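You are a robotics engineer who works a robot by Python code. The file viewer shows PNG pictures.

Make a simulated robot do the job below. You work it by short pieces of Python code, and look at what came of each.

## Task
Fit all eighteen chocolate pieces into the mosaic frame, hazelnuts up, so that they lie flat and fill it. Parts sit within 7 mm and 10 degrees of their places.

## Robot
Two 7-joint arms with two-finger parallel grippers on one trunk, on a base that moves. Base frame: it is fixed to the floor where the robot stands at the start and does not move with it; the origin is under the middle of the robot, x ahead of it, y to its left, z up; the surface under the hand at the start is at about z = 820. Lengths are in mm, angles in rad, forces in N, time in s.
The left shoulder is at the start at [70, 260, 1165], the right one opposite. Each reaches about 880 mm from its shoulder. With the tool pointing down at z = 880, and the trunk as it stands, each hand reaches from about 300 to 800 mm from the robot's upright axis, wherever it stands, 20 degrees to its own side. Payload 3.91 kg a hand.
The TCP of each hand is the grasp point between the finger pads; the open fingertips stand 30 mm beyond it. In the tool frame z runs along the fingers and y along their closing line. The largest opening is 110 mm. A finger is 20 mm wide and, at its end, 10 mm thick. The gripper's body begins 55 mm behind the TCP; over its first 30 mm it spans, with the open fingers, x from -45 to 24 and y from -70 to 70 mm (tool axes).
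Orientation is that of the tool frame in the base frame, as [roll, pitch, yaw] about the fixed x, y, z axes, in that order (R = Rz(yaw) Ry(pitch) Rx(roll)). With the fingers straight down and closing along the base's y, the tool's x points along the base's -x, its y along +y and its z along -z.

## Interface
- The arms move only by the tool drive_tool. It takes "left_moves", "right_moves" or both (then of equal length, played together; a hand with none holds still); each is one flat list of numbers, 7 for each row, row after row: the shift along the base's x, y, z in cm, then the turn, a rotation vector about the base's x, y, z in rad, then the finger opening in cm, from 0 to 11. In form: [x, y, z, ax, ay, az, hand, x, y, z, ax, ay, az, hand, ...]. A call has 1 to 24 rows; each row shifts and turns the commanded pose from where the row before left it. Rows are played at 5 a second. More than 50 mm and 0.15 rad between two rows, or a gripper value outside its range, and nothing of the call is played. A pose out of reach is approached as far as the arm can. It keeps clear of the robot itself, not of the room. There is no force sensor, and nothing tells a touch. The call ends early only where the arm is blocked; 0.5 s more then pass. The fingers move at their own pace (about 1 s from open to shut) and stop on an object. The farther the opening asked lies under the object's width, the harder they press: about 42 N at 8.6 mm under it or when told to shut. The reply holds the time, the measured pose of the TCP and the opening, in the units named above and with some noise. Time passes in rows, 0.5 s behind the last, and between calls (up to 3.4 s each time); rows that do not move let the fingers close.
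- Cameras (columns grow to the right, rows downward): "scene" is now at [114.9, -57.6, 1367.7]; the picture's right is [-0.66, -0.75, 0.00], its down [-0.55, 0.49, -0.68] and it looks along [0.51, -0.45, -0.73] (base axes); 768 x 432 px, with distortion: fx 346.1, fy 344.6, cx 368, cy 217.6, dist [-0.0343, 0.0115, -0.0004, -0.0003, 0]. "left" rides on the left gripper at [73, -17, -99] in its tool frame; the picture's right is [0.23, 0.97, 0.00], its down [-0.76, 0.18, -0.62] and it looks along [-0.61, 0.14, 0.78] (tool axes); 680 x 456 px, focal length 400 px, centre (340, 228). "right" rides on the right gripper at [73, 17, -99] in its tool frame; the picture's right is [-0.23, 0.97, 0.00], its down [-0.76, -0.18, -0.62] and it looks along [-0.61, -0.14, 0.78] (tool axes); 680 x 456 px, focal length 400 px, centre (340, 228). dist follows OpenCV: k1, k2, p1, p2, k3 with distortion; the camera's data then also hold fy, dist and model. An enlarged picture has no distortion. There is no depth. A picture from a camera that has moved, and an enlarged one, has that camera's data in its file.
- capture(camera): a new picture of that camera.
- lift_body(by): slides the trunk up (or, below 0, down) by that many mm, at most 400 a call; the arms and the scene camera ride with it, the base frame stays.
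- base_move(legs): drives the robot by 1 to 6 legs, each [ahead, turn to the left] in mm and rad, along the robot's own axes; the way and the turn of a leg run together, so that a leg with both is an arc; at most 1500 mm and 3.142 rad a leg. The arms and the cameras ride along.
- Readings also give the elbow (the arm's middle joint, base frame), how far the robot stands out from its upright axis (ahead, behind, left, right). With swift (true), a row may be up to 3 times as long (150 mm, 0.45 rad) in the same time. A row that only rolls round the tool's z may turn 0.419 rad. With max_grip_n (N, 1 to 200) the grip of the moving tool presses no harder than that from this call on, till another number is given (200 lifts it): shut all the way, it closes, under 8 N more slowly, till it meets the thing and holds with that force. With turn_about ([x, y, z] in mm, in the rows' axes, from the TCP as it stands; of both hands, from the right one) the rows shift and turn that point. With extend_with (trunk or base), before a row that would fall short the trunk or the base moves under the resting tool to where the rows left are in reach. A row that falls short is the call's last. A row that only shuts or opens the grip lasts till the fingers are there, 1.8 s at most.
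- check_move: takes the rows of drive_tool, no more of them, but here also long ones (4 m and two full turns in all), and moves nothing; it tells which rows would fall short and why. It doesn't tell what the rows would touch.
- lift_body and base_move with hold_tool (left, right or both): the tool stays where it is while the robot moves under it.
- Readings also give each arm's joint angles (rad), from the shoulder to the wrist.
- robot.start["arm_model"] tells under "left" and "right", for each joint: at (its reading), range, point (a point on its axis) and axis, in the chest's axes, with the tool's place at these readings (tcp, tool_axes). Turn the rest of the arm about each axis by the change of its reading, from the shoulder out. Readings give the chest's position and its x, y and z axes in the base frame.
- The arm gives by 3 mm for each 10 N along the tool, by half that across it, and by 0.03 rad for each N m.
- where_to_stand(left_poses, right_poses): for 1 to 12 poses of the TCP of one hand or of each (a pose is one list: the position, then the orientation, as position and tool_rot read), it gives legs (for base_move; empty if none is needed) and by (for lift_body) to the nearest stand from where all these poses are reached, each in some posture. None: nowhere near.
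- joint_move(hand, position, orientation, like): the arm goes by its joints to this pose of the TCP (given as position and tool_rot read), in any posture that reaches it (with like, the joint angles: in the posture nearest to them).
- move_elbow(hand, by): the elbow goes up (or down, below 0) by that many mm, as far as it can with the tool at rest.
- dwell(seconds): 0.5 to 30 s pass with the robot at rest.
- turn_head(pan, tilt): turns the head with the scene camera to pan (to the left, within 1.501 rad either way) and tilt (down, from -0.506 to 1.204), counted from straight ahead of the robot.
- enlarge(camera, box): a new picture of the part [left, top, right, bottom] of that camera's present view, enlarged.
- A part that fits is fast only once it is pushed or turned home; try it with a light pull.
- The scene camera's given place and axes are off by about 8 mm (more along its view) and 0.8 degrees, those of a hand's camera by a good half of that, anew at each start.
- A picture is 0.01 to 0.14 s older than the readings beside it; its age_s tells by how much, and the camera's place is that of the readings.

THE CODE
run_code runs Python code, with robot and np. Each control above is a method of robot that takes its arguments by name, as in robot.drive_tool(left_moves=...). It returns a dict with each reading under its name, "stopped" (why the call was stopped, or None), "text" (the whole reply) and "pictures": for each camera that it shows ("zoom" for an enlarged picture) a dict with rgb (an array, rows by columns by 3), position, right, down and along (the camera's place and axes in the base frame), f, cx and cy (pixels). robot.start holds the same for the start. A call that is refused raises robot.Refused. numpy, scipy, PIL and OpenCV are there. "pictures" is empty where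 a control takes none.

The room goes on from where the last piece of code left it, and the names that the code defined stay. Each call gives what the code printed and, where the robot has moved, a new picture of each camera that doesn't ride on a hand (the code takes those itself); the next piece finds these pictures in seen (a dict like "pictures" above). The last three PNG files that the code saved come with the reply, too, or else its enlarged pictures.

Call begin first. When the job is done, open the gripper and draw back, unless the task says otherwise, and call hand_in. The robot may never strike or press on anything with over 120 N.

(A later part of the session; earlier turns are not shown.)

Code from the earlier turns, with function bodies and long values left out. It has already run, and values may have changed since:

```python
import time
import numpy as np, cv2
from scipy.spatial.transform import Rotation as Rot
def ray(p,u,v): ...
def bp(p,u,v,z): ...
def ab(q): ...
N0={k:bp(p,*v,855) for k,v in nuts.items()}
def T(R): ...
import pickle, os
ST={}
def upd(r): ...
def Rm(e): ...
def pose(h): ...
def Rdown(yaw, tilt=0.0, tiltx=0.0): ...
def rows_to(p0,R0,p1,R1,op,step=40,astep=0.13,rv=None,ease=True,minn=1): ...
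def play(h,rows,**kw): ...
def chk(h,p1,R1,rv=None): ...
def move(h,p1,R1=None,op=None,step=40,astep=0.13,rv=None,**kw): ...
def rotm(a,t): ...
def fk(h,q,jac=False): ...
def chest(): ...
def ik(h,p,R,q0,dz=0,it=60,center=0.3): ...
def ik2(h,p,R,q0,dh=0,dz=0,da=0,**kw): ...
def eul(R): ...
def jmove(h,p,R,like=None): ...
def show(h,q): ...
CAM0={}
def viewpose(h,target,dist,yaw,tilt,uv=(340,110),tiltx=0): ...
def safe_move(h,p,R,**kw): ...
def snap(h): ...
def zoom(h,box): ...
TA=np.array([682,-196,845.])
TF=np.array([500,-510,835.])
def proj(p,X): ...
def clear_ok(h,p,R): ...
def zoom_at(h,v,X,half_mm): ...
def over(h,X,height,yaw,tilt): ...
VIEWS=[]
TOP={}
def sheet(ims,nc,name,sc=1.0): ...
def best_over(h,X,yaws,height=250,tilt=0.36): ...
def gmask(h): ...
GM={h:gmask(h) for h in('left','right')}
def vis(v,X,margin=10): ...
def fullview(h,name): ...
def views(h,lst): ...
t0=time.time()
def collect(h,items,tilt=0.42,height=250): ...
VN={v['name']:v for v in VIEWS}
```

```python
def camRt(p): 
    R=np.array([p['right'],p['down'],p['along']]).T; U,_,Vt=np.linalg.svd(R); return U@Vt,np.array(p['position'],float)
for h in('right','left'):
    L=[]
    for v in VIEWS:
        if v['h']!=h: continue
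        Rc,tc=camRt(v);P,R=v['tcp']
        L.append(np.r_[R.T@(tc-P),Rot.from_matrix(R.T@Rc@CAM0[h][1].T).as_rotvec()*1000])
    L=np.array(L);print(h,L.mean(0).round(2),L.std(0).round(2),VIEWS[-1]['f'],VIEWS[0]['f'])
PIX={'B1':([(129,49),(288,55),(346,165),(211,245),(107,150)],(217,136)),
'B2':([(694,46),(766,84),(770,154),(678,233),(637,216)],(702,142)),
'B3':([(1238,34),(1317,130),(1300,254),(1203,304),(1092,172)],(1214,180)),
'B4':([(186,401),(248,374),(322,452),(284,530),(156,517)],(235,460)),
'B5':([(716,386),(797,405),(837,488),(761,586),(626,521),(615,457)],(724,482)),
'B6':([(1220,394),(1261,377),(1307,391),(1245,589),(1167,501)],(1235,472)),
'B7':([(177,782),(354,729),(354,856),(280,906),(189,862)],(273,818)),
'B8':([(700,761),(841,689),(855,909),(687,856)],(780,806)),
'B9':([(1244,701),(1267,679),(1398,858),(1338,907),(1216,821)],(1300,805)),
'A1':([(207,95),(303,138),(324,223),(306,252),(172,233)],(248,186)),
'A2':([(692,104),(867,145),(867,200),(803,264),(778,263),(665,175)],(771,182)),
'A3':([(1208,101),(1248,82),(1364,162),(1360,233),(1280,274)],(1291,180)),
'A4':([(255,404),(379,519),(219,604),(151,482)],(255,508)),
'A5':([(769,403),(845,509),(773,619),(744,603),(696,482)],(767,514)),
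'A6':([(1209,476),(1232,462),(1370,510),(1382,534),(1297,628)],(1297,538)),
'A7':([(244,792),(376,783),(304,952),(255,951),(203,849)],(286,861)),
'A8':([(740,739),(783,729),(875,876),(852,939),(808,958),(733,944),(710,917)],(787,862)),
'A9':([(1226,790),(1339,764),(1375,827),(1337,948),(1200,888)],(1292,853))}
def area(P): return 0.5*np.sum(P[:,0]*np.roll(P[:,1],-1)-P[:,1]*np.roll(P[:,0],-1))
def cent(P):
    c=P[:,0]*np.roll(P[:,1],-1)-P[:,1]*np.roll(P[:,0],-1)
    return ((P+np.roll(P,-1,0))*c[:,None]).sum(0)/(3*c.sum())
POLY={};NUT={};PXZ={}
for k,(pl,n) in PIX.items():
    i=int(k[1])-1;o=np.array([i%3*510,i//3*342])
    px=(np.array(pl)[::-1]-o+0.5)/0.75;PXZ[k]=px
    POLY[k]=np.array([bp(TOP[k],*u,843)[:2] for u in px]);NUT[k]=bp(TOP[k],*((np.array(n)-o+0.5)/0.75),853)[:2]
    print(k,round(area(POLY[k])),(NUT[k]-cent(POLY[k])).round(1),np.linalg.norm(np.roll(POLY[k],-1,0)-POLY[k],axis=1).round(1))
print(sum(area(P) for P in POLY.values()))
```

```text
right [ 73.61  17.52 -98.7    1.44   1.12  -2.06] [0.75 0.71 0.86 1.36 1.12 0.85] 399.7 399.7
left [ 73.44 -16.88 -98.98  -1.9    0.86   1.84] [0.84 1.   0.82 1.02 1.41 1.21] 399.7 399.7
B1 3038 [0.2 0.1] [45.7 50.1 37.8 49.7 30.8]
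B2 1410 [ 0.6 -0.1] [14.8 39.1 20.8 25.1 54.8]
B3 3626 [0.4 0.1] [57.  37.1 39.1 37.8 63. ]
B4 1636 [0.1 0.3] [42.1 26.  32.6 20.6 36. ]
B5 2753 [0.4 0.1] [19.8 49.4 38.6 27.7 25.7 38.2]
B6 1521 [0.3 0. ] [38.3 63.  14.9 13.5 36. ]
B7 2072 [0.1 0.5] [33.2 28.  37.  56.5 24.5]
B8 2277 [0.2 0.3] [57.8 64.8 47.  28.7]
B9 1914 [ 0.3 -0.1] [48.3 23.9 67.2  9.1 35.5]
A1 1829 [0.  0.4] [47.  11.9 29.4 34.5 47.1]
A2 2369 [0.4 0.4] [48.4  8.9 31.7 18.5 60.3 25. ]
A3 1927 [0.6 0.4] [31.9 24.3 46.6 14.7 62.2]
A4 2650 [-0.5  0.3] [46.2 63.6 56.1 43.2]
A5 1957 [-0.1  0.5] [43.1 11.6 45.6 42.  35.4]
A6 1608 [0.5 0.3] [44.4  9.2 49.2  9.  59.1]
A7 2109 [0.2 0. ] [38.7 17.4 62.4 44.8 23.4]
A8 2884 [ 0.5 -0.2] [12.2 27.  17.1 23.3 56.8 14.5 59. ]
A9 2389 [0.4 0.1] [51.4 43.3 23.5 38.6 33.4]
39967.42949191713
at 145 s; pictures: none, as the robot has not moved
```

```python
from scipy.ndimage import map_coordinates, gaussian_filter, gaussian_filter1d
from scipy.sparse import lil_matrix
def prj(p,R,t,X):
    Y=(np.asarray(X,float)-t)@R
    return np.stack([p['cx']+p['f']*Y[...,0]/Y[...,2],p['cy']+p['f']*Y[...,1]/Y[...,2]],-1)
def prep(p):
    if 'G' not in p:
        I=np.log(p['rgb'].astype(np.float32)+12)
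        L=I.mean(2);F=np.dstack([L*0.8,(I[...,0]-I[...,1])*1.5,(I[...,1]-I[...,2])*1.2])
        F=cv2.GaussianBlur(F,(0,0),0.8)
        p['G']=F.astype(np.float32)
    return p['G']
def samp(F,uv):
    sh=uv.shape[:-1];u=(uv.reshape(-1,sh[-1],2)-0.5).astype(np.float32)
    return cv2.remap(F,u[...,0],u[...,1],cv2.INTER_LINEAR,borderMode=cv2.BORDER_REPLICATE).reshape(*sh,-1)
def okpix(p,uv,mask=None):
    H,W=p['rgb'].shape[:2]
    ok=(uv[...,0]>6)&(uv[...,0]<W-6)&(uv[...,1]>6)&(uv[...,1]<H-6)
    m=GM.get(p['h']) if mask is None else mask
    if m is not None:
        s=399.7/p['f'];x=np.clip(((uv[...,0]-p['cx'])*s+340).astype(int),0,679);y=np.clip(((uv[...,1]-p['cy'])*s+228).astype(int),0,455)
        ok&=m[y,x]==0
    return ok
def edge_meas(p,a,b,W,okf=None,trim=4,mask=None,minlen=14):
    # a,b pixel ends; returns two points on best line, score
    F=prep(p);L=np.linalg.norm(b-a)
    if L<minlen+2*trim: return None
    d=(b-a)/L;n=np.array([d[1],-d[0]])
    s=np.arange(trim,L-trim,1.5);pts=a+s[:,None]*d
    ok=okpix(p,pts,mask)
    if okf is not None: ok&=okf(s/L)
    s=s[ok]
    if len(s)*1.5<minlen: return None
    if len(s)>120: s=s[np.linspace(0,len(s)-1,120).astype(int)]
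    s0,s1=s.min(),s.max();w=(s-s0)/(s1-s0)-0.5
    off=np.arange(-W-1.5,W+1.51,0.5)
    sl=np.arange(-min(W,6),min(W,6)+0.01,0.5)*min(1,(s1-s0)/80)
    uv=a+s[None,None,:,None]*d+(off[None,:,None]+sl[:,None,None]*w[None,None,:])[...,None]*n
    V=samp(F,uv)
    G=np.linalg.norm(V[:,4:]-V[:,:-4],axis=-1)
    S=np.sqrt(G+1e-4).mean(-1)**2;o=off[2:-2]
    i,j=np.unravel_index(np.argmax(S),S.shape)
    if j==0 or j==S.shape[1]-1: return None
    def par(x0,x1,x2): 
        dd=x0-2*x1+x2; return 0 if dd>=0 else 0.5*(x0-x2)/dd
    oo=o[j]+0.5*par(*S[i,j-1:j+2]);ss=sl[i]
    if 0<i<len(sl)-1: ss+=(sl[1]-sl[0])*par(*S[i-1:i+2,j])
    P=np.array([a+(s0+(s1-s0)*(0.5+k))*d+(oo+ss*k)*n for k in(-0.3,0.3)])
    return P,S[i,j],s1-s0
def coarse(p,segs,W=30,mask=None):
    F=prep(p);gx=cv2.Sobel(F,cv2.CV_32F,1,0);gy=cv2.Sobel(F,cv2.CV_32F,0,1)
    H,Wd=F.shape[:2];S=np.zeros((2*W+1,2*W+1),np.float32);cnt=0
    for a,b,wt in segs:
        L=np.linalg.norm(b-a)
        if L<10: continue
        d=(b-a)/L;g=np.sqrt(np.linalg.norm(gx*d[1]-gy*d[0],axis=-1)).astype(np.float32)
        g=cv2.GaussianBlur(g,(0,0),1.5);g=np.pad(g,W)
        pts=a+np.arange(3,L-3,4)[:,None]*d;pts=pts[okpix(p,pts,mask)].astype(int)
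        for x,y in pts: S+=wt*g[y:y+2*W+1,x:x+2*W+1];cnt+=1
    if cnt<25: return None
    y,x=np.unravel_index(np.argmax(S),S.shape)
    return np.array([x-W,y-W],float)
def rot2(a): return np.array([[np.cos(a),-np.sin(a)],[np.sin(a),np.cos(a)]])
def inset(P,d):
    E=np.roll(P,-1,0)-P;E/=np.linalg.norm(E,axis=1)[:,None];N=np.c_[E[:,1],-E[:,0]]
    Np=np.roll(N,1,0)
    return P-d*(N+Np)/(1+(N*Np).sum(1))[:,None]
def piece_edges(P,zt,zb,cam):
    out=[]
    for i in range(len(P)):
        a,b=P[i],P[(i+1)%len(P)];d=(b-a)/np.linalg.norm(b-a);n=np.array([d[1],-d[0]])
        f=(cam[:2]-a)@n/(cam[2]-zt)
        if f<0.01: out.append((i,'s',np.r_[a,zt],np.r_[b,zt]))
        elif f>0.15:
            out.append((i,'t',np.r_[a-0.4*n,zt+0.3],np.r_[b-0.4*n,zt+0.3]));out.append((i,'b',np.r_[a,zb],np.r_[b,zb]))
    return out
def frame_polys(fp):
    cx,cy,a,L,Wd,rw,zr,zf=fp
    U=np.array([[-1,-1],[1,-1],[1,1],[-1,1]])*0.5
    return (U*[L,Wd])@rot2(a).T+[cx,cy],(U*[L+2*rw,Wd+2*rw])@rot2(a).T+[cx,cy]
def frame_edges(fp,cam):
    Pi,Po=frame_polys(fp);zr,zf=fp[6:8];out=[]
    for i in range(4):
        j=(i+1)%4;d=(Pi[j]-Pi[i]);d/=np.linalg.norm(d);n=np.array([d[1],-d[0]])
        f=(cam[:2]-Pi[i])@n/(cam[2]-zr)
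        out.append((i,'i' if f>0 else 'iv',np.r_[Pi[i],zr],np.r_[Pi[j],zr]));out.append((i,'o' if f<0 else 'ov',np.r_[Po[i],zr],np.r_[Po[j],zr]))
        if f<-0.25: out.append((i,'f',np.r_[Pi[i],zf],np.r_[Pi[j],zf]))
    return out
# initial frame from hand-picked corners
def tri(obs):
    A=np.zeros((3,3));b=np.zeros(3)
    for p,u in obs:
        d=ray(p,*u);d/=np.linalg.norm(d);M=np.eye(3)-np.outer(d,d);A+=M;b+=M@p['position']
    return np.linalg.solve(A,b)
cs=[(VN['r15']['zooms']['F0'],(328,169)),(VN['r17']['zooms']['F1'],(323,171)),(VN['r15']['zooms']['F2'],(288,226)),(VN['r14']['zooms']['F3'],(300,261))]
for z in (840,845,850):
    Q=np.array([bp(p,*u,z) for p,u in cs]);print(z,Q.round(1)[:,:2].tolist(),np.linalg.norm(np.roll(Q,-1,0)-Q,axis=1).round(1))
# piece heights by hand
print(tri([(TOP['B8'],PXZ['B8'][1]),(VN['r12']['zooms']['B8'],(312,285))]),tri([(TOP['B8'],PXZ['B8'][2]),(VN['r12']['zooms']['B8'],(128,159))]),tri([(TOP['B8'],PXZ['B8'][1]),(VN['r12']['zooms']['B8'],(432,150))]))
print(tri([(TOP['A8'],PXZ['A8'][-1]),(VN['l32']['zooms']['A8'],(407,545-456))]))
```

```text
840 [[634.0, -419.2], [522.8, -655.7], [360.5, -568.4], [475.1, -340.3]] [261.4 184.3 255.3 177.4]
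845 [[633.8, -421.9], [522.9, -651.6], [365.0, -568.6], [475.5, -343.2]] [255.2 178.4 251.  176.8]
850 [[633.6, -424.6], [522.9, -647.6], [369.4, -568.8], [475.8, -346.1]] [248.9 172.5 246.8 176.2]
[ 323.76897272 -810.6116046   877.06599535] [ 364.64070722 -783.39524574  846.59164891] [ 314.27523738 -822.35859543  846.56990231]
[ 609.01078122 -197.46730575  840.90338011]
at 145 s; pictures: none, as the robot has not moved
```

```python
KEYS=sorted(POLY)
Q=np.array([bp(p,*u,849) for p,u in cs])[:,:2]
d=(Q[1]-Q[0])+(Q[2]-Q[3]);FP=np.array([*Q.mean(0),np.arctan2(d[1],d[0]),248.5,174,6,849,837.])
M=dict(poly={k:POLY[k].copy() for k in KEYS},z=np.array([844.,825,844,825]),fp=FP.copy(),he={'right':np.zeros(6),'left':np.zeros(6)},dv=np.zeros((len(VIEWS),6)),off=np.zeros(3))
def campose(p,he,dv=None):
    R,t=camRt(p)
    t=t+R@he[:3];R=R@Rot.from_rotvec(he[3:]/1000).as_matrix()
    if dv is not None: t=t+dv[:3];R=Rot.from_rotvec(dv[3:]/1000).as_matrix()@R
    return R,t
def zs(M,k): return M['z'][:2] if k[0]=='A' else M['z'][2:]
def measure(M,W,do_coarse):
    obs=[]
    for vi,v in enumerate(VIEWS):
        R,t=campose(v,M['he'][v['h']],M['dv'][vi])
        for k,p in v['zooms'].items():
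            E=frame_edges(M['fp'],t) if k[0]=='F' else piece_edges(M['poly'][k],*zs(M,k),t)
            segs=[(prj(p,R,t,A),prj(p,R,t,B),0.3 if ty in 'bf' else 1) for i,ty,A,B in E]
            sh=np.zeros(2)
            if do_coarse:
                if k[0]=='F' and int(k[1])>3: continue
                sh=coarse(p,segs,do_coarse)
                if sh is None: continue
            for (i,ty,A,B),(a,b,_) in zip(E,segs):
                m=edge_meas(p,a+sh,b+sh,W)
                if m is None: continue
                xy=(m[0]-[p['cx'],p['cy']])/p['f']
                obs.append(dict(v=vi,k='F' if k[0]=='F' else k,i=i,ty=ty,xy=xy,s=m[1],L=m[2],z=k,px=m[0]))
    return obs
def pack(M): return np.r_[np.concatenate([M['poly'][k].ravel() for k in KEYS]),M['z'],M['fp']*[1,1,100,1,1,1,1,1],M['he']['right'],M['he']['left'],M['off'],M['dv'].ravel()]
def unpack(x):
    M=dict(poly={});i=0
    for k in KEYS: n=len(POLY[k]);M['poly'][k]=x[i:i+2*n].reshape(n,2);i+=2*n
    M['z']=x[i:i+4];i+=4;M['fp']=x[i:i+8]/[1,1,100,1,1,1,1,1];i+=8
    M['he']={'right':x[i:i+6],'left':x[i+6:i+12]};i+=12;M['off']=x[i:i+3];i+=3;M['dv']=x[i:].reshape(-1,6);return M
SIG={'s':0.12,'t':0.3,'b':0.5,'i':0.15,'o':0.15,'iv':0.25,'ov':0.25,'f':0.4}
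def solve(M,obs,sc=1.0,sp=0.7,sr=1.2,iters=8):
    vo=np.array([o['v'] for o in obs]);XY=np.array([np.c_[o['xy'],[1,1]] for o in obs])
    sg=np.array([SIG[o['ty']]*max(1,np.sqrt(60/o['L'])) for o in obs])*sc
    base={};i=0
    for k in KEYS: base[k]=i;i+=len(POLY[k])
    ia=[];ib=[];iz=[];io=[]
    for o in obs:
        if o['k']=='F':
            b=i+(4 if o['ty'][0]=='o' else 0);n=4;iz.append(5 if o['ty']=='f' else 4)
        else: b=base[o['k']];n=len(POLY[o['k']]);iz.append((0 if o['k'][0]=='A' else 2)+(o['ty']=='b'))
        ia.append(b+o['i']);ib.append(b+(o['i']+1)%n);io.append({'t':1,'iv':2,'ov':3}.get(o['ty'],0))
    ia,ib,iz,io=map(np.array,(ia,ib,iz,io))
    R0=np.array([camRt(v)[0] for v in VIEWS]);t0=np.array([camRt(v)[1] for v in VIEWS]);isl=np.array([v['h']=='left' for v in VIEWS]).astype(int)
    def res(x):
        M=unpack(x);V=np.vstack([M['poly'][k] for k in KEYS]+list(frame_polys(M['fp'])));Z=np.r_[M['z'],M['fp'][6:8]]
        he=np.array([M['he']['right'],M['he']['left']]);Rh=Rot.from_rotvec(he[:,3:]/1000).as_matrix()
        t=t0+np.einsum('nij,nj->ni',R0,he[isl,:3])+M['dv'][:,:3];R=Rot.from_rotvec(M['dv'][:,3:]/1000).as_matrix()@R0@Rh[isl]
        a,b=V[ia],V[ib];d=b-a;d/=np.linalg.norm(d,axis=1)[:,None];n=np.c_[d[:,1],-d[:,0]]
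        D=np.einsum('nij,nkj->nki',R[vo],XY);z=Z[iz]+0.3*(io==1)
        P=t[vo][:,None,:2]+D[...,:2]*((z-t[vo][:,2])[:,None]/D[...,2])[...,None]
        e=np.einsum('nki,ni->nk',P-a[:,None],n)-np.r_[0,M['off']-[0.4,0,0]][io][:,None]
        return np.r_[(e/sg[:,None]).ravel(),(M['dv']/([sp]*3+[sr]*3)).ravel(),(he/([4]*3+[7]*3)).ravel(),M['off']/0.2,(x-x0)[:2*i]/10],e
    x=pack(M);x0=x.copy();ne=2*len(obs)
    for it in range(iters):
        r,e=res(x)
        if it%3==0: J=np.array([(res(x+1e-3*u)[0]-r)/1e-3 for u in np.eye(len(x))]).T
        w=np.ones(len(r));w[:ne]=np.repeat(1/(1+(r[:ne].reshape(-1,2)**2).mean(1)/4),2)
        x=x-np.linalg.solve(J.T@(J*w[:,None])+1e-6*np.eye(len(x)),J.T@(w*r))
    r,e=res(x)
    for o,ee in zip(obs,e): o['e']=ee
    M=unpack(x);M['sd']=unpack(np.sqrt(np.diag(np.linalg.inv(J.T@(J*w[:,None])+1e-6*np.eye(len(x))))))
    print({ty:(sum(o['ty']==ty for o in obs),round(float(np.median([np.abs(o['e']).mean() for o in obs if o['ty']==ty])),3)) for ty in SIG if any(o['ty']==ty for o in obs)})
    print('z',M['z'].round(2),'fp',M['fp'].round(3),'off',M['off'].round(2));print('he',M['he']['right'].round(2),M['he']['left'].round(2),'dv rms',M['dv'].std(0).round(2))
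    return M
t0=time.time()
obs=measure(M,6,35);print(len(obs),time.time()-t0)
M=solve(M,obs,sc=5,iters=12);print(time.time()-t0)
```

```text
632 36.58332324028015
{'s': (290, 0.217), 't': (116, 0.527), 'b': (103, 0.62), 'i': (12, 1.514), 'o': (39, 0.446), 'iv': (37, 0.562), 'ov': (12, 1.506), 'f': (23, 0.352)}
z [836.39 819.99 841.96 824.44] fp [ 503.117 -497.827   -2.027  245.259  172.626    5.249  847.766  835.567] off [-0.02 -0.01 -0.04]
he [ 0.76 -0.61  3.66  7.27 -0.69  5.81] [-5.51  0.71  5.86 -2.8   8.9  -7.62] dv rms [1.08 0.62 0.87 0.88 1.07 0.51]
38.07039928436279
at 145 s; pictures: none, as the robot has not moved
```

```python
t0=time.time()
obs=measure(M,5,15);M=solve(M,obs,sc=3,iters=9)
obs=measure(M,5,0);M=solve(M,obs,sc=1.5,iters=9)
obs=measure(M,3,0);M=solve(M,obs,sc=1,iters=9);print(time.time()-t0)
def draw(p,R,t,E,col=(0,255,255),img=None):
    im=p['rgb'].copy() if img is None else img
    for i,ty,A,B in E:
        a,b=prj(p,R,t,A)-0.5,prj(p,R,t,B)-0.5
        cv2.line(im,tuple((a*16).round().astype(int).tolist()),tuple((b*16).round().astype(int).tolist()),col,1,cv2.LINE_AA,4)
    return im
def dv_(name,k):
    vi=[v['name'] for v in VIEWS].index(name);v=VIEWS[vi];R,t=campose(v,M['he'][v['h']],M['dv'][vi])
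    return draw(v['zooms'][k],R,t,frame_edges(M['fp'],t) if k[0]=='F' else piece_edges(M['poly'][k],*zs(M,k),t))
sheet([dv_('r12','B8'),dv_('l32','A7'),dv_('r15','F2'),dv_('r17','F1'),dv_('A7','A7'),dv_('B3','B3')],2,'fit.png')
print(M['dv'].round(1));print(M['sd']['z'],M['sd']['fp'],M['sd']['he'])
```

```text
{'s': (288, 0.108), 't': (120, 0.438), 'b': (114, 0.198), 'i': (13, 0.388), 'o': (40, 0.311), 'iv': (36, 0.289), 'ov': (13, 0.512), 'f': (24, 0.259)}
z [835.7  819.86 841.13 824.28] fp [ 503.718 -497.64    -2.031  243.427  172.257    5.197  849.51   837.472] off [ 0.07  0.06 -0.06]
he [ 0.11 -1.48  4.17  5.3  -0.36  8.08] [-5.    1.58  7.63 -2.62  1.88 -5.74] dv rms [1.25 0.8  0.92 1.06 1.3  0.76]
{'s': (301, 0.067), 't': (119, 0.317), 'b': (114, 0.132), 'i': (17, 0.205), 'o': (60, 0.112), 'iv': (48, 0.239), 'ov': (17, 0.295), 'f': (44, 0.312)}
z [836.19 820.01 842.05 825.37] fp [ 503.799 -497.69    -2.032  242.962  172.024    5.293  849.892  837.987] off [ 0.22  0.23 -0.16]
he [ 0.08 -1.02  4.2   6.17 -0.64  8.97] [-3.9   0.66  7.7  -6.62 -1.29 -6.45] dv rms [1.41 1.   1.13 1.25 1.51 1.11]
{'s': (300, 0.053), 't': (106, 0.277), 'b': (115, 0.129), 'i': (15, 0.13), 'o': (59, 0.083), 'iv': (54, 0.233), 'ov': (17, 0.199), 'f': (37, 0.215)}
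z [836.08 819.78 842.71 826.04] fp [ 503.745 -497.636   -2.033  242.857  172.071    5.185  850.032  838.091] off [ 0.28  0.1  -0.06]
he [ 0.06 -0.79  4.37  6.62 -0.52  9.61] [-3.21  0.55  8.08 -6.81 -3.56 -6.13] dv rms [1.41 1.09 1.34 1.31 1.5  1.33]
39.74892520904541
[[ 0.7  0.6 -0.8  0.5 -0.5 -0.2]
 [-1.   0.  -0.2  0.   0.7 -0. ]
 [-0.4 -0.5 -0.3 -0.4  0.2  0.2]
 [-0.3 -1.1 -0.7 -0.9  0.2  0.2]
 [ 1.5 -0.8  0.2 -0.5 -1.1  0.3]
 [ 0.3 -0.2 -0.3 -0.1 -0.2  0. ]
 [ 0.2  0.7  0.3  0.5 -0.1 -0.2]
 [ 0.7  1.6 -1.   1.2 -0.4  0.2]
 [-0.4  0.7 -0.6  0.5  0.3 -0. ]
 [ 0.1  0.1  1.  -1.4 -0.5  0. ]
 [-0.1  0.2  0.2 -0.8  1.6 -0.9]
 [-0.3  0.2 -1.  -0.1 -0.4  1.1]
 [-1.3  0.1  0.2 -0.4 -1.5  0.7]
 [-0.   0.   0.  -1.6  1.2 -1.4]
 [ 1.4 -1.3  0.9  1.5 -1.3  0.6]
 [ 1.1  0.3  2.3 -0.2 -1.6  1. ]
 [-1.4  1.3  0.8  1.3  1.3 -0.8]
 [ 3.2 -0.8 -0.1 -0.5 -2.5  1.5]
 [ 1.4  0.6  0.7  1.8 -2.  -1.1]
 [ 3.   1.9 -0.3  1.8 -1.9 -0.5]
 [-1.   0.3 -0.2  0.2  0.8 -0.2]
 [-2.7  1.1 -0.8  0.8  2.   0.1]
 [ 0.1  1.5 -0.3  1.1 -0.1  0. ]
 [ 0.  -0.5 -0.5 -0.4 -0.  -0.2]
 [ 1.2 -0.3 -1.4 -0.3 -0.9  0.1]
 [ 1.  -1.7 -0.7 -1.3 -0.7 -0.1]
 [-0.7 -0.7 -0.9 -0.5  0.5 -0. ]
 [-1.1  0.6 -1.5  0.4  0.8  0.1]
 [-1.2  1.8 -1.1  1.4  0.9 -0. ]
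 [ 0.2 -2.2  0.7 -2.4 -2.5 -1.9]
 [-0.2  1.2 -0.5  0.2  1.1 -0.6]
 [-1.8 -0.9 -0.3  1.5  1.9 -1.7]
 [ 1.6 -2.4 -0.4 -0.1 -3.  -1. ]
 [-1.2 -2.1 -0.1 -0.8  1.2  1.2]
 [-3.9 -0.  -0.  -2.2  4.7 -3.6]
 [ 1.5  0.6  6.6 -4.9  1.3  5.5]]
[0.72893105 0.73079638 0.72633975 0.72635509] [2.00290420e-01 2.06680287e-01 5.87049269e-04 1.84791224e-01
 1.48637704e-01 8.30300195e-02 7.23856366e-01 7.32363309e-01] {'right': array([0.27442152, 0.42410447, 0.70265593, 0.54914947, 0.62475554,
       0.56747811]), 'left': array([0.32061644, 0.40582313, 0.7360946 , 0.66942887, 0.75983195,
       0.67133935])}
at 145 s; pictures: fit.png
```

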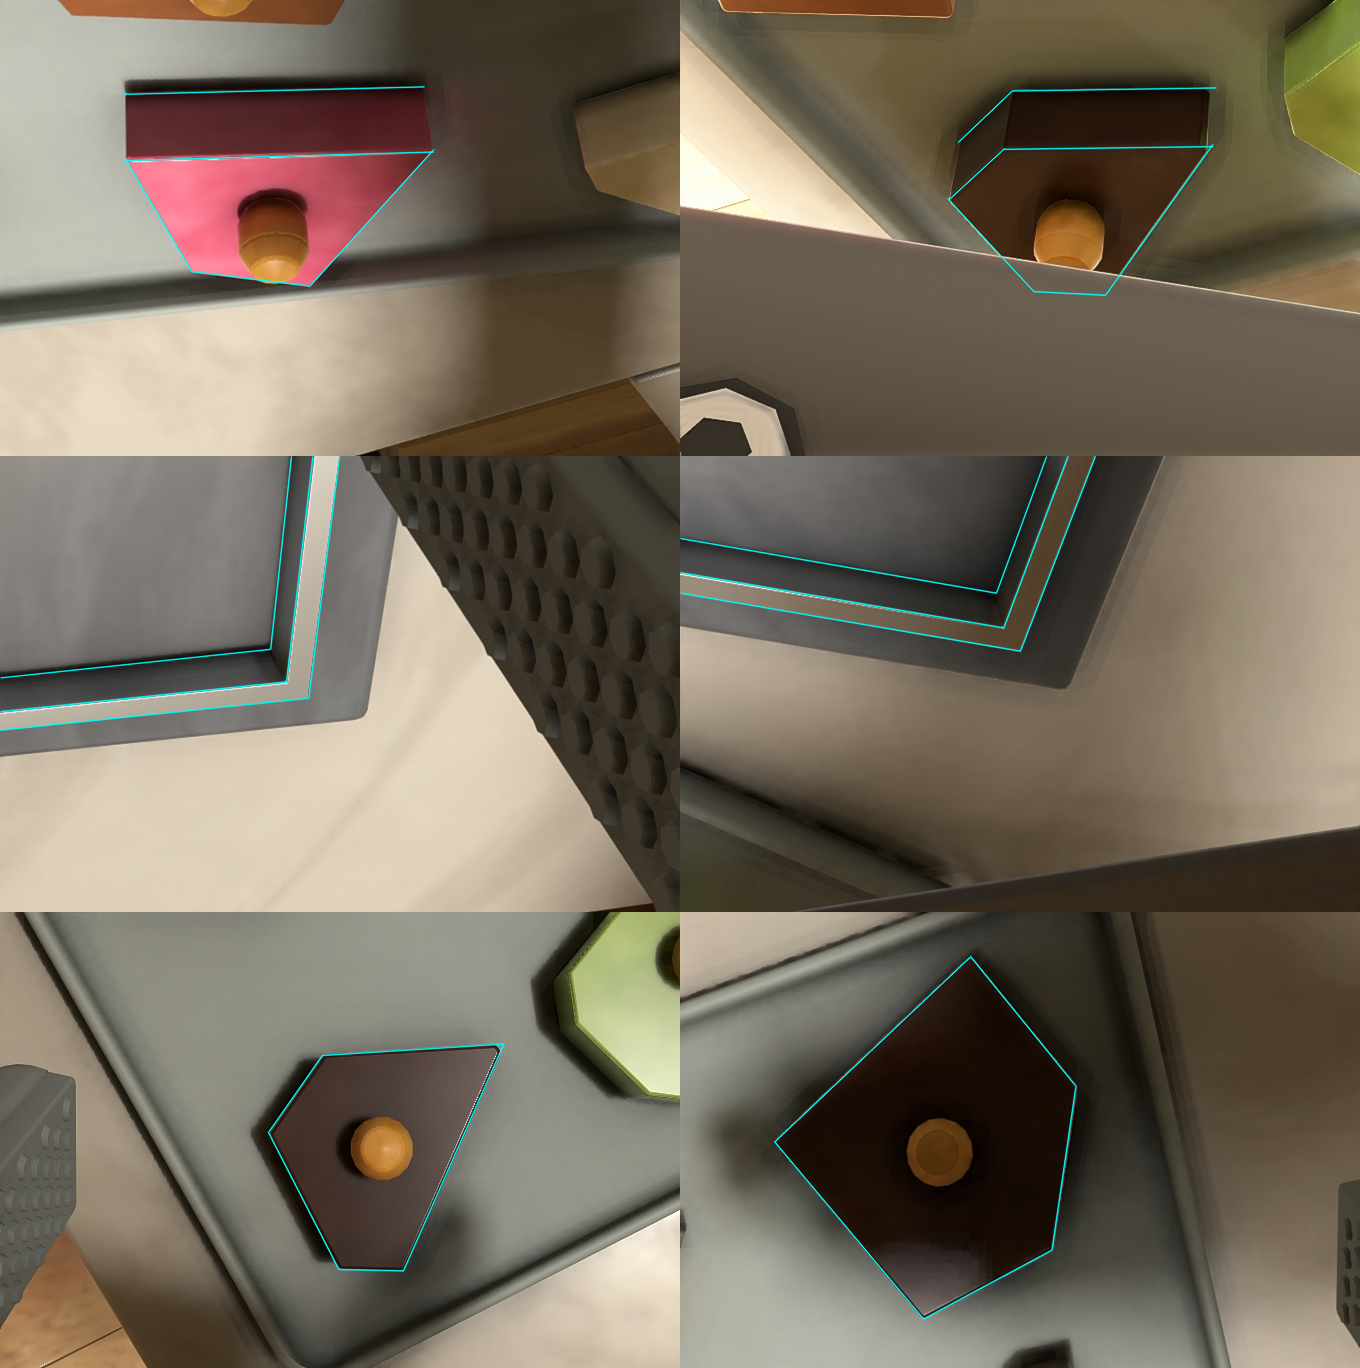

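```python
for vi,v in enumerate(VIEWS):
    oo=[o for o in obs if o['v']==vi]
    if len(v['zooms'])>1: print(v['name'],{k:(sum(o['z']==k for o in oo),round(float(np.median([np.abs(o['e']).mean() for o in oo if o['z']==k] or [9])),2)) for k in v['zooms']})
def dfull(name,S=1.5):
    vi=[v['name'] for v in VIEWS].index(name);v=VIEWS[vi];R,t=campose(v,M['he'][v['h']],M['dv'][vi])
    p=dict(rgb=cv2.resize(v['rgb'],None,fx=S,fy=S,interpolation=cv2.INTER_CUBIC),f=v['f']*S,cx=340*S,cy=228*S)
    E=frame_edges(M['fp'],t)
    for k in KEYS:
        if vis(v,np.r_[NUT[k],845],-0): E+=piece_edges(M['poly'][k],*zs(M,k),t)
    return draw(p,R,t,E)[:int(340*S)]
sheet([dfull(n) for n in('l33','l34','l35','r13','r15','r17')],2,'fit.png')
```

```text
r9 {'B2': (5, 0.02), 'B3': (5, 0.06), 'B4': (3, 0.03), 'B5': (5, 0.03), 'B6': (8, 0.19), 'B7': (7, 0.07), 'B8': (5, 0.1), 'B9': (7, 0.04)}
r10 {'B2': (3, 0.05), 'B3': (7, 0.26), 'B4': (7, 0.13), 'B5': (9, 0.16), 'B6': (6, 0.07), 'B7': (6, 0.1), 'B8': (5, 0.06), 'B9': (5, 0.1), 'F1': (4, 0.12), 'F5': (2, 0.13)}
r11 {'B1': (7, 0.08), 'B2': (6, 0.07), 'B4': (8, 0.17), 'B5': (7, 0.12), 'B6': (5, 0.09), 'B7': (8, 0.17), 'B8': (5, 0.08), 'F5': (2, 0.32)}
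r12 {'B1': (4, 0.05), 'B2': (6, 0.11), 'B3': (5, 0.05), 'B4': (6, 0.15), 'B5': (8, 0.08), 'B6': (8, 0.21), 'B7': (7, 0.3), 'B8': (5, 0.13), 'B9': (6, 0.07), 'F1': (4, 0.33)}
r13 {'B4': (4, 0.08), 'B5': (8, 0.09), 'B7': (5, 0.16), 'F1': (3, 0.14), 'F2': (4, 0.12), 'F4': (2, 0.12), 'F5': (2, 0.18), 'F7': (3, 0.1)}
r14 {'A6': (3, 0.21), 'A9': (3, 0.33), 'F0': (5, 0.21), 'F2': (5, 0.12), 'F3': (6, 0.22), 'F6': (2, 0.2), 'F7': (3, 0.04)}
r15 {'A6': (4, 0.44), 'A9': (1, 1.25), 'F0': (5, 0.09), 'F2': (5, 0.07), 'F3': (6, 0.21), 'F6': (2, 0.11), 'F7': (3, 0.08)}
r16 {'F2': (5, 0.04), 'F3': (5, 0.19), 'F4': (1, 0.29), 'F5': (3, 0.09), 'F6': (2, 0.33)}
r17 {'F1': (6, 0.14), 'F2': (5, 0.08), 'F4': (3, 0.21), 'F5': (3, 0.04), 'F6': (2, 0.15)}
r18 {'A6': (3, 0.1), 'F2': (5, 0.24), 'F3': (6, 0.11), 'F4': (2, 0.32), 'F6': (2, 0.13), 'F7': (3, 0.07)}
r19 {'F0': (6, 0.12), 'F3': (5, 0.14), 'F4': (3, 0.11), 'F6': (2, 0.16), 'F7': (4, 0.09)}
l29 {'A1': (6, 0.06), 'A2': (8, 0.05), 'A4': (4, 0.07), 'A5': (7, 0.06), 'A6': (3, 0.05), 'A7': (5, 0.05), 'A8': (8, 0.08), 'A9': (7, 0.06)}
l30 {'A2': (4, 0.05), 'A3': (5, 0.07), 'A4': (5, 0.05), 'A5': (7, 0.06), 'A6': (4, 0.04), 'A7': (6, 0.08), 'A8': (10, 0.08), 'A9': (6, 0.07), 'F0': (3, 0.11), 'F3': (2, 0.24)}
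l31 {'A2': (5, 0.05), 'A3': (7, 0.09), 'A4': (2, 0.06), 'A5': (4, 0.03), 'A6': (6, 0.13), 'A8': (8, 0.08), 'A9': (7, 0.13), 'F0': (2, 0.25)}
l32 {'A2': (6, 0.06), 'A4': (6, 0.08), 'A5': (5, 0.1), 'A6': (6, 0.17), 'A7': (6, 0.18), 'A8': (9, 0.19), 'F3': (2, 1.69)}
l33 {'A2': (6, 0.07), 'A6': (5, 0.06), 'A8': (7, 0.11), 'A9': (7, 0.11), 'F3': (4, 0.42), 'F7': (2, 0.15)}
l34 {'F2': (3, 0.42), 'F3': (4, 0.26), 'F4': (1, 0.19), 'F5': (3, 0.16), 'F6': (1, 0.05), 'F7': (3, 0.31)}
l35 {'B4': (3, 0.11), 'B7': (3, 0.1), 'B8': (2, 0.36), 'F1': (4, 0.69), 'F2': (3, 0.63), 'F5': (0, 9.0), 'F6': (2, 0.25), 'F7': (2, 0.19)}
at 145 s; pictures: none, as the robot has not moved
```

View /workdir/runs/start0/fit.png

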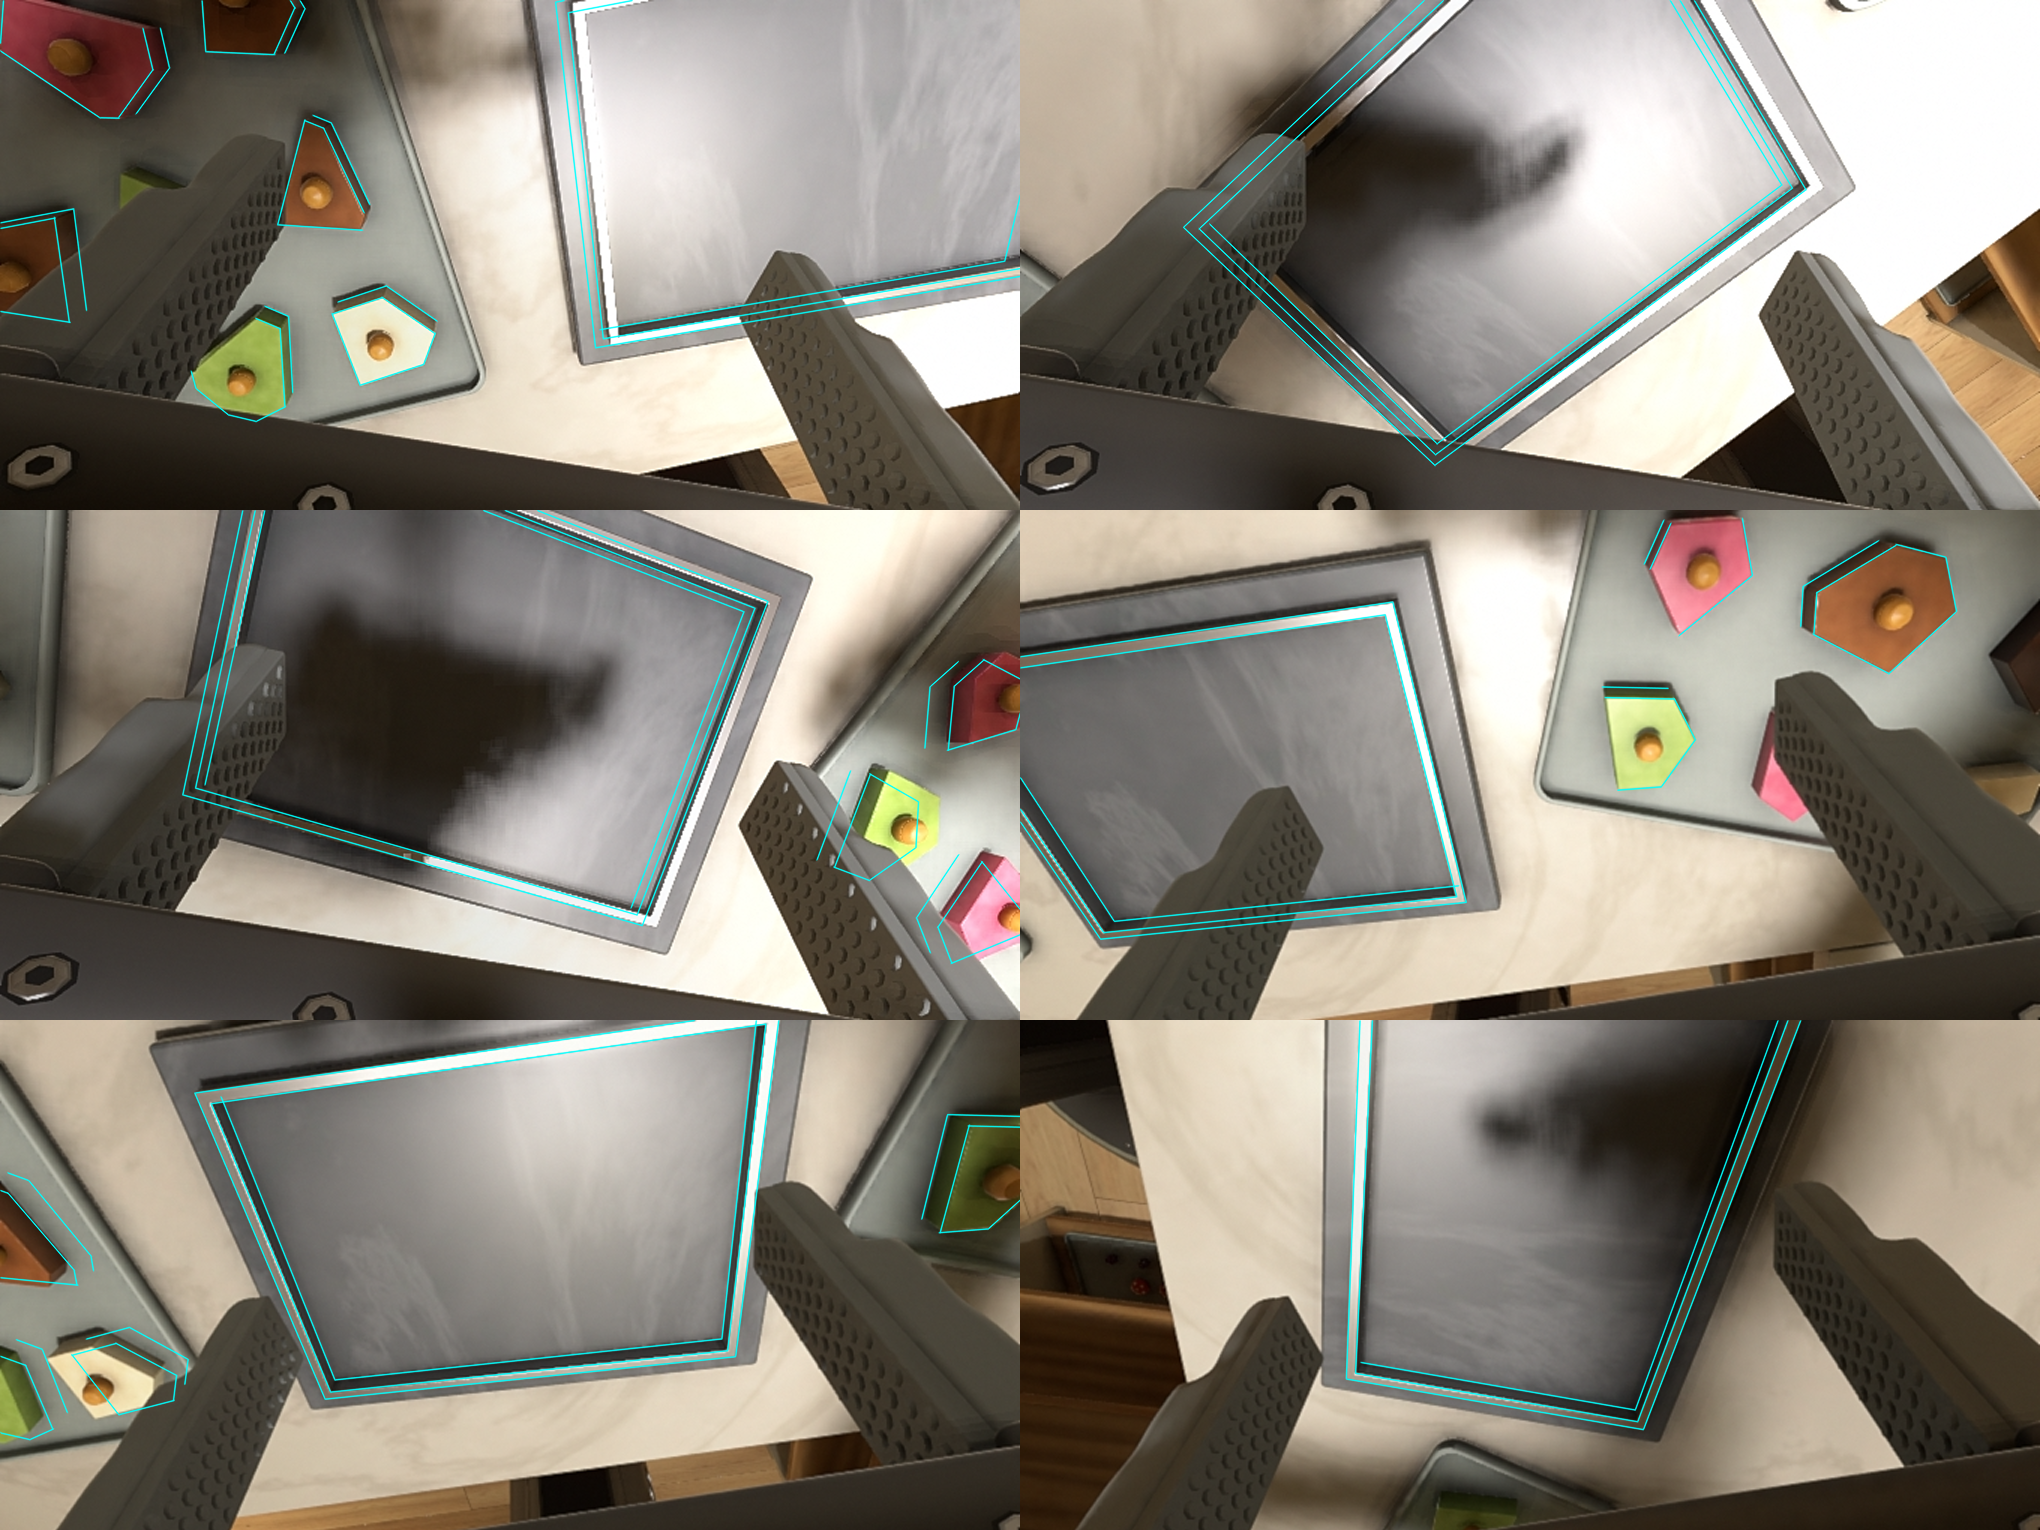

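```python
own=lambda o:(VIEWS[o['v']]['h']=='left')==(o['k'][0]=='A')
M=solve(M,[o for o in obs if own(o)],sc=1.5,iters=12)
obs=measure(M,4,0)
M=solve(M,[o for o in obs if own(o)],sc=1,iters=12)
print(M['sd']['z'],M['sd']['he'])
print(M['dv'].round(1))
sheet([dfull(n) for n in('l33','l34','l35','r14','r15','l30')],2,'fit2.png',0.8)
```

```text
{'s': (288, 0.047), 't': (102, 0.301), 'b': (109, 0.118), 'i': (12, 0.083), 'o': (45, 0.072), 'iv': (44, 0.225), 'ov': (10, 0.181), 'f': (30, 0.158)}
z [843.08 826.75 840.66 824.01] fp [ 501.282 -498.48    -2.03   241.72   171.599    4.958  847.253  835.022] off [ 0.34 -0.11  0.  ]
he [-0.4  -1.81  8.27  6.58  3.35  7.33] [-4.49  2.24  7.16 -7.51 -6.93 -6.55] dv rms [0.71 0.51 0.4  0.49 0.72 0.44]
{'s': (290, 0.043), 't': (111, 0.276), 'b': (109, 0.092), 'i': (12, 0.062), 'o': (45, 0.062), 'iv': (44, 0.206), 'ov': (12, 0.201), 'f': (33, 0.199)}
z [843.34 826.85 840.75 824.17] fp [ 501.181 -498.568   -2.03   241.713  171.634    4.899  847.32   834.918] off [ 0.42 -0.15  0.02]
he [-0.37 -1.83  8.39  6.45  3.42  7.39] [-4.52  2.16  7.48 -7.85 -7.19 -7.14] dv rms [0.73 0.52 0.48 0.5  0.76 0.47]
[1.12757386 1.12790307 0.96128959 0.95971296] {'right': array([0.30099045, 0.52806475, 0.94267886, 0.57038521, 0.80327345,
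       0.85635433]), 'left': array([0.47950383, 0.54857116, 1.17295449, 0.7283621 , 1.37637861,
       1.79445424])}
[[ 0.7  0.4 -0.3  0.4 -0.5 -0.1]
 [-0.4  0.   0.1  0.   0.3 -0. ]
 [-0.1  0.1 -0.5  0.   0.   0.2]
 [-0.4 -0.6 -0.5 -0.5  0.3  0.3]
 [ 0.8 -0.4  0.1 -0.3 -0.6  0.3]
 [-0.2 -0.2 -0.5 -0.2  0.2  0.1]
 [-0.3  0.1  0.3  0.   0.2 -0. ]
 [ 0.9  1.1 -0.2  0.8 -0.6  0. ]
 [ 0.4  0.4 -0.4  0.3 -0.3 -0.1]
 [ 0.4  0.6  0.8 -0.6  0.5  0.2]
 [ 0.4  0.1  0.2  0.1  0.8 -1. ]
 [ 0.1 -0.5 -0.9 -0.7 -0.8  0.9]
 [-0.4 -0.3  0.2 -1.  -1.6  0.1]
 [-0.4 -0.6  0.3 -1.3  1.  -0.8]
 [-0.1 -0.8  0.5 -0.9  0.6  0.7]
 [ 0.2 -0.4  1.3 -0.6  0.3  0.7]
 [-3.4  1.2  0.2  1.3  2.6 -0.9]
 [ 1.1 -0.7 -0.5 -0.2 -0.5  0.4]
 [ 0.1  0.1  0.2  0.1 -0.1 -0.4]
 [ 0.7  0.5 -0.5  0.1 -0.7 -0.8]
 [ 1.1 -0.2  0.6 -0.2 -0.8 -0.3]
 [-0.3  0.   0.5  0.   0.3  0.1]
 [ 0.6  0.4  0.   0.3 -0.4  0. ]
 [-0.3 -0.8  0.3 -0.5  0.3 -0.2]
 [ 0.2  1.  -0.8  0.7 -0.1  0.1]
 [ 0.5 -0.2 -0.2 -0.2 -0.3 -0.1]
 [ 0.2  0.1 -0.   0.1 -0.2  0. ]
 [-0.5  0.  -0.2  0.   0.4  0.1]
 [-0.2 -0.4 -0.8 -0.2  0.1  0.1]
 [-0.4 -0.2  0.7  0.2  0.1 -1.1]
 [-0.3  1.  -0.2 -0.2  1.2  0.5]
 [-0.3 -0.5  0.3 -0.6 -0.3 -0.4]
 [-0.  -0.4  0.3  0.7 -1.9 -0.2]
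 [-0.3  0.  -0.4 -0.3  0.4  1. ]
 [-0.  -0.  -0.  -0.   0.  -0. ]
 [ 0.   0.   0.  -0.   0.   0. ]]
at 145 s; pictures: fit2.png
```

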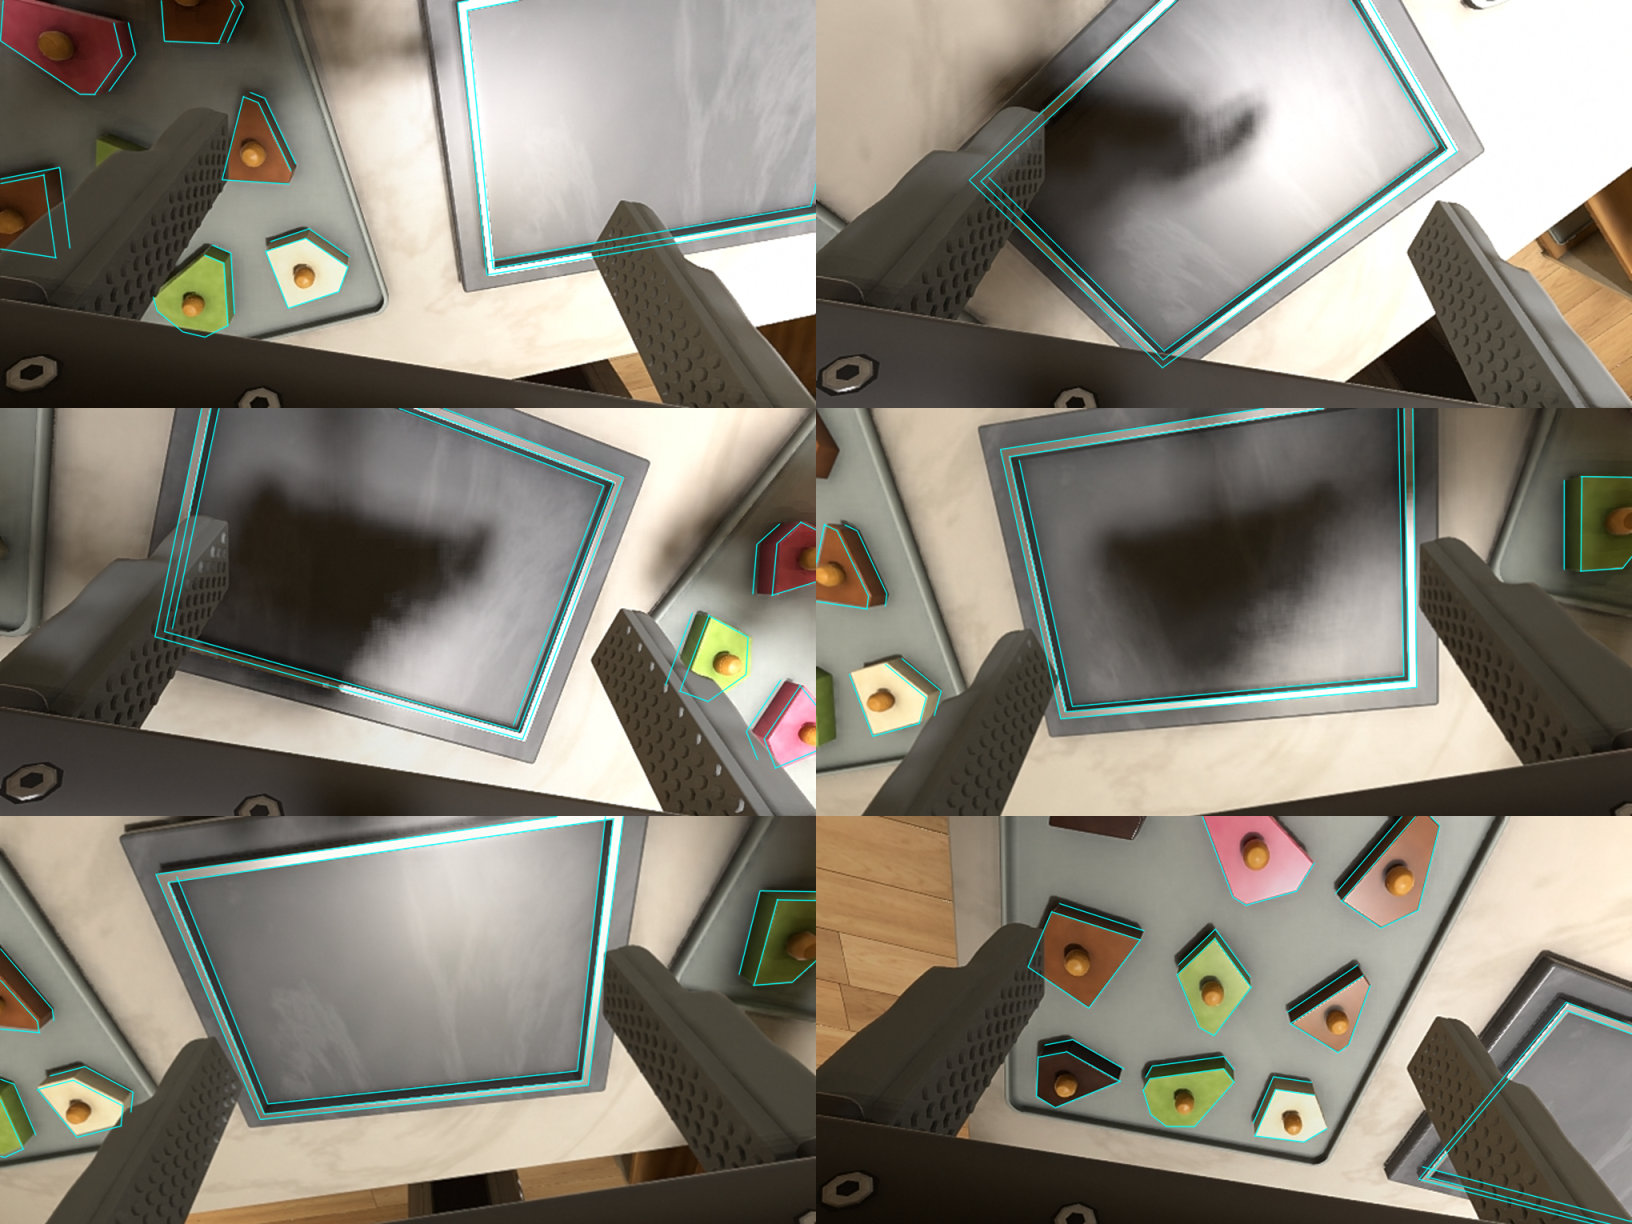

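```python
def all_edges(M,v,t):
    E=frame_edges(M['fp'],t)
    for k in KEYS:
        if vis(v,np.r_[NUT[k],845],0): E+=piece_edges(M['poly'][k],*zs(M,k),t)
    return E
def relock(vi,S=2):
    v=VIEWS[vi];R,t=campose(v,M['he'][v['h']],M['dv'][vi])
    p=dict(rgb=cv2.resize(v['rgb'],None,fx=S,fy=S,interpolation=cv2.INTER_CUBIC),f=v['f']*S,cx=340*S,cy=228*S,h=v['h'])
    E=[e for e in all_edges(M,v,t) if min((e[2]-t)@R[:,2],(e[3]-t)@R[:,2])>50]
    sh=coarse(p,[(prj(p,R,t,A),prj(p,R,t,B),0.3 if ty in 'bf' else 1) for i,ty,A,B in E],14)
    dr=R@np.array([sh[1],-sh[0],0])/p['f']*1000*0.92
    M['dv'][vi,3:]+=dr
    return sh/S
print([(v['name'],relock(i).tolist()) for i,v in enumerate(VIEWS) if len(v['zooms'])>1])
for W,sc in((6,2),(4,1.5),(3,1)):
    obs=measure(M,W,0);M=solve(M,obs,sc=sc,iters=9)
print(M['sd']['z'],M['sd']['he'])
print(M['dv'].round(1))
```

```text
[('r9', [0.0, -0.5]), ('r10', [0.0, -0.5]), ('r11', [0.0, -0.5]), ('r12', [0.0, -0.5]), ('r13', [0.0, -0.5]), ('r14', [0.0, 0.0]), ('r15', [0.0, -0.5]), ('r16', [0.5, -0.5]), ('r17', [0.0, -0.5]), ('r18', [0.0, -0.5]), ('r19', [0.0, 0.0]), ('l29', [0.0, 0.0]), ('l30', [0.0, 0.0]), ('l31', [0.0, 0.0]), ('l32', [0.0, -0.5]), ('l33', [0.5, 0.0]), ('l34', [1.0, -1.0]), ('l35', [1.5, 2.0])]
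{'s': (298, 0.052), 't': (121, 0.332), 'b': (118, 0.121), 'i': (15, 0.083), 'o': (62, 0.077), 'iv': (62, 0.182), 'ov': (14, 0.195), 'f': (49, 0.341)}
z [842.3  825.88 841.42 824.84] fp [ 500.704 -498.487   -2.028  241.592  171.526    4.999  847.969  835.434] off [ 0.31 -0.01 -0.07]
he [-0.62 -1.5   7.6   6.26  4.61  6.11] [-4.41  1.78  8.62 -7.93 -8.52 -4.13] dv rms [0.76 0.52 0.39 0.5  0.75 0.49]
{'s': (305, 0.051), 't': (125, 0.319), 'b': (122, 0.101), 'i': (17, 0.081), 'o': (64, 0.076), 'iv': (62, 0.175), 'ov': (17, 0.181), 'f': (48, 0.25)}
z [841.83 825.31 841.63 825.11] fp [ 500.656 -498.623   -2.028  241.516  171.44     4.973  848.206  835.791] off [ 0.35 -0.03 -0.02]
he [-0.61 -1.39  7.6   6.46  4.68  6.03] [-4.19  1.73  8.71 -7.67 -9.16 -3.68] dv rms [0.77 0.54 0.43 0.55 0.83 0.54]
{'s': (303, 0.042), 't': (115, 0.286), 'b': (124, 0.095), 'i': (17, 0.069), 'o': (64, 0.061), 'iv': (61, 0.147), 'ov': (18, 0.159), 'f': (43, 0.147)}
z [842.1  825.57 841.71 825.17] fp [ 500.651 -498.589   -2.028  241.558  171.505    4.945  848.343  836.116] off [ 0.38 -0.02 -0.04]
he [-0.56 -1.35  7.55  6.47  4.54  5.88] [-4.11  1.72  8.71 -7.88 -9.42 -3.65] dv rms [0.78 0.54 0.51 0.6  0.9  0.59]
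[0.72424914 0.72479035 0.72182097 0.72151935] {'right': array([0.26858682, 0.42003554, 0.69562793, 0.53346254, 0.60609456,
       0.55764866]), 'left': array([0.30457714, 0.39681362, 0.73154568, 0.62727866, 0.69645922,
       0.65126646])}
[[ 0.9  0.3 -0.4  0.3 -0.7 -0.2]
 [-0.2 -0.2  0.  -0.2  0.2  0. ]
 [ 0.2 -0.1 -0.5 -0.1 -0.2  0.1]
 [-0.1 -0.7 -0.4 -0.6  0.1  0.2]
 [ 1.  -0.3  0.2 -0.2 -0.7  0.3]
 [-0.2 -0.1 -0.5 -0.1  0.2  0.2]
 [-0.4  0.1  0.4  0.1  0.3 -0.1]
 [ 1.   1.  -0.1  0.7 -0.7  0. ]
 [ 0.5  0.1 -0.4  0.1 -0.4 -0.1]
 [ 0.3  0.5  0.8 -0.5  0.4  0.1]
 [ 0.4  0.1  0.2  0.1  0.6 -1. ]
 [ 0.2 -0.3 -0.8 -0.7 -0.8  0.8]
 [-0.5 -0.   0.3 -1.3 -1.4  0.1]
 [-0.7 -0.6  0.2 -1.1  1.1 -0.9]
 [-0.4 -0.9  0.6 -0.7  0.3  0.8]
 [-0.   0.3  1.2 -1.5  1.4  1.7]
 [-3.8  1.2  0.2  1.4  2.9 -0.6]
 [ 0.7 -0.8 -0.4 -0.3 -0.2  0.2]
 [-0.6 -0.3  0.3  0.8 -0.8 -1. ]
 [ 0.3  0.5 -0.4  0.1 -0.5 -0.7]
 [ 1.1 -0.1  0.6 -0.1 -0.7 -0.3]
 [-0.3 -0.1  0.1 -0.1  0.2  0.1]
 [ 0.5  0.1 -0.   0.  -0.4  0. ]
 [-0.4 -0.9  0.2 -0.7  0.3 -0.2]
 [-0.1  0.9 -0.7  0.7  0.   0.1]
 [ 0.5 -0.  -0.7 -0.  -0.3 -0.3]
 [ 0.4  0.6  0.2  0.4 -0.3  0.1]
 [-0.2  0.3 -0.3  0.2  0.1  0. ]
 [ 0.4 -0.2 -0.8 -0.1 -0.3  0. ]
 [-0.3 -0.5  0.5  0.1  0.4 -0.9]
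 [ 0.   0.8 -0.3 -0.2  1.   0.7]
 [ 0.  -0.5  0.1 -0.7 -0.1 -0.5]
 [ 0.1 -0.9  0.1  0.5 -2.3 -0. ]
 [-0.6  0.1 -0.7  0.2  0.5  1.4]
 [-0.2  0.6  1.   0.9  0.9  0.2]
 [ 0.4  0.2  0.1  0.1 -1.7 -0.8]]
at 145 s; pictures: none, as the robot has not moved
```

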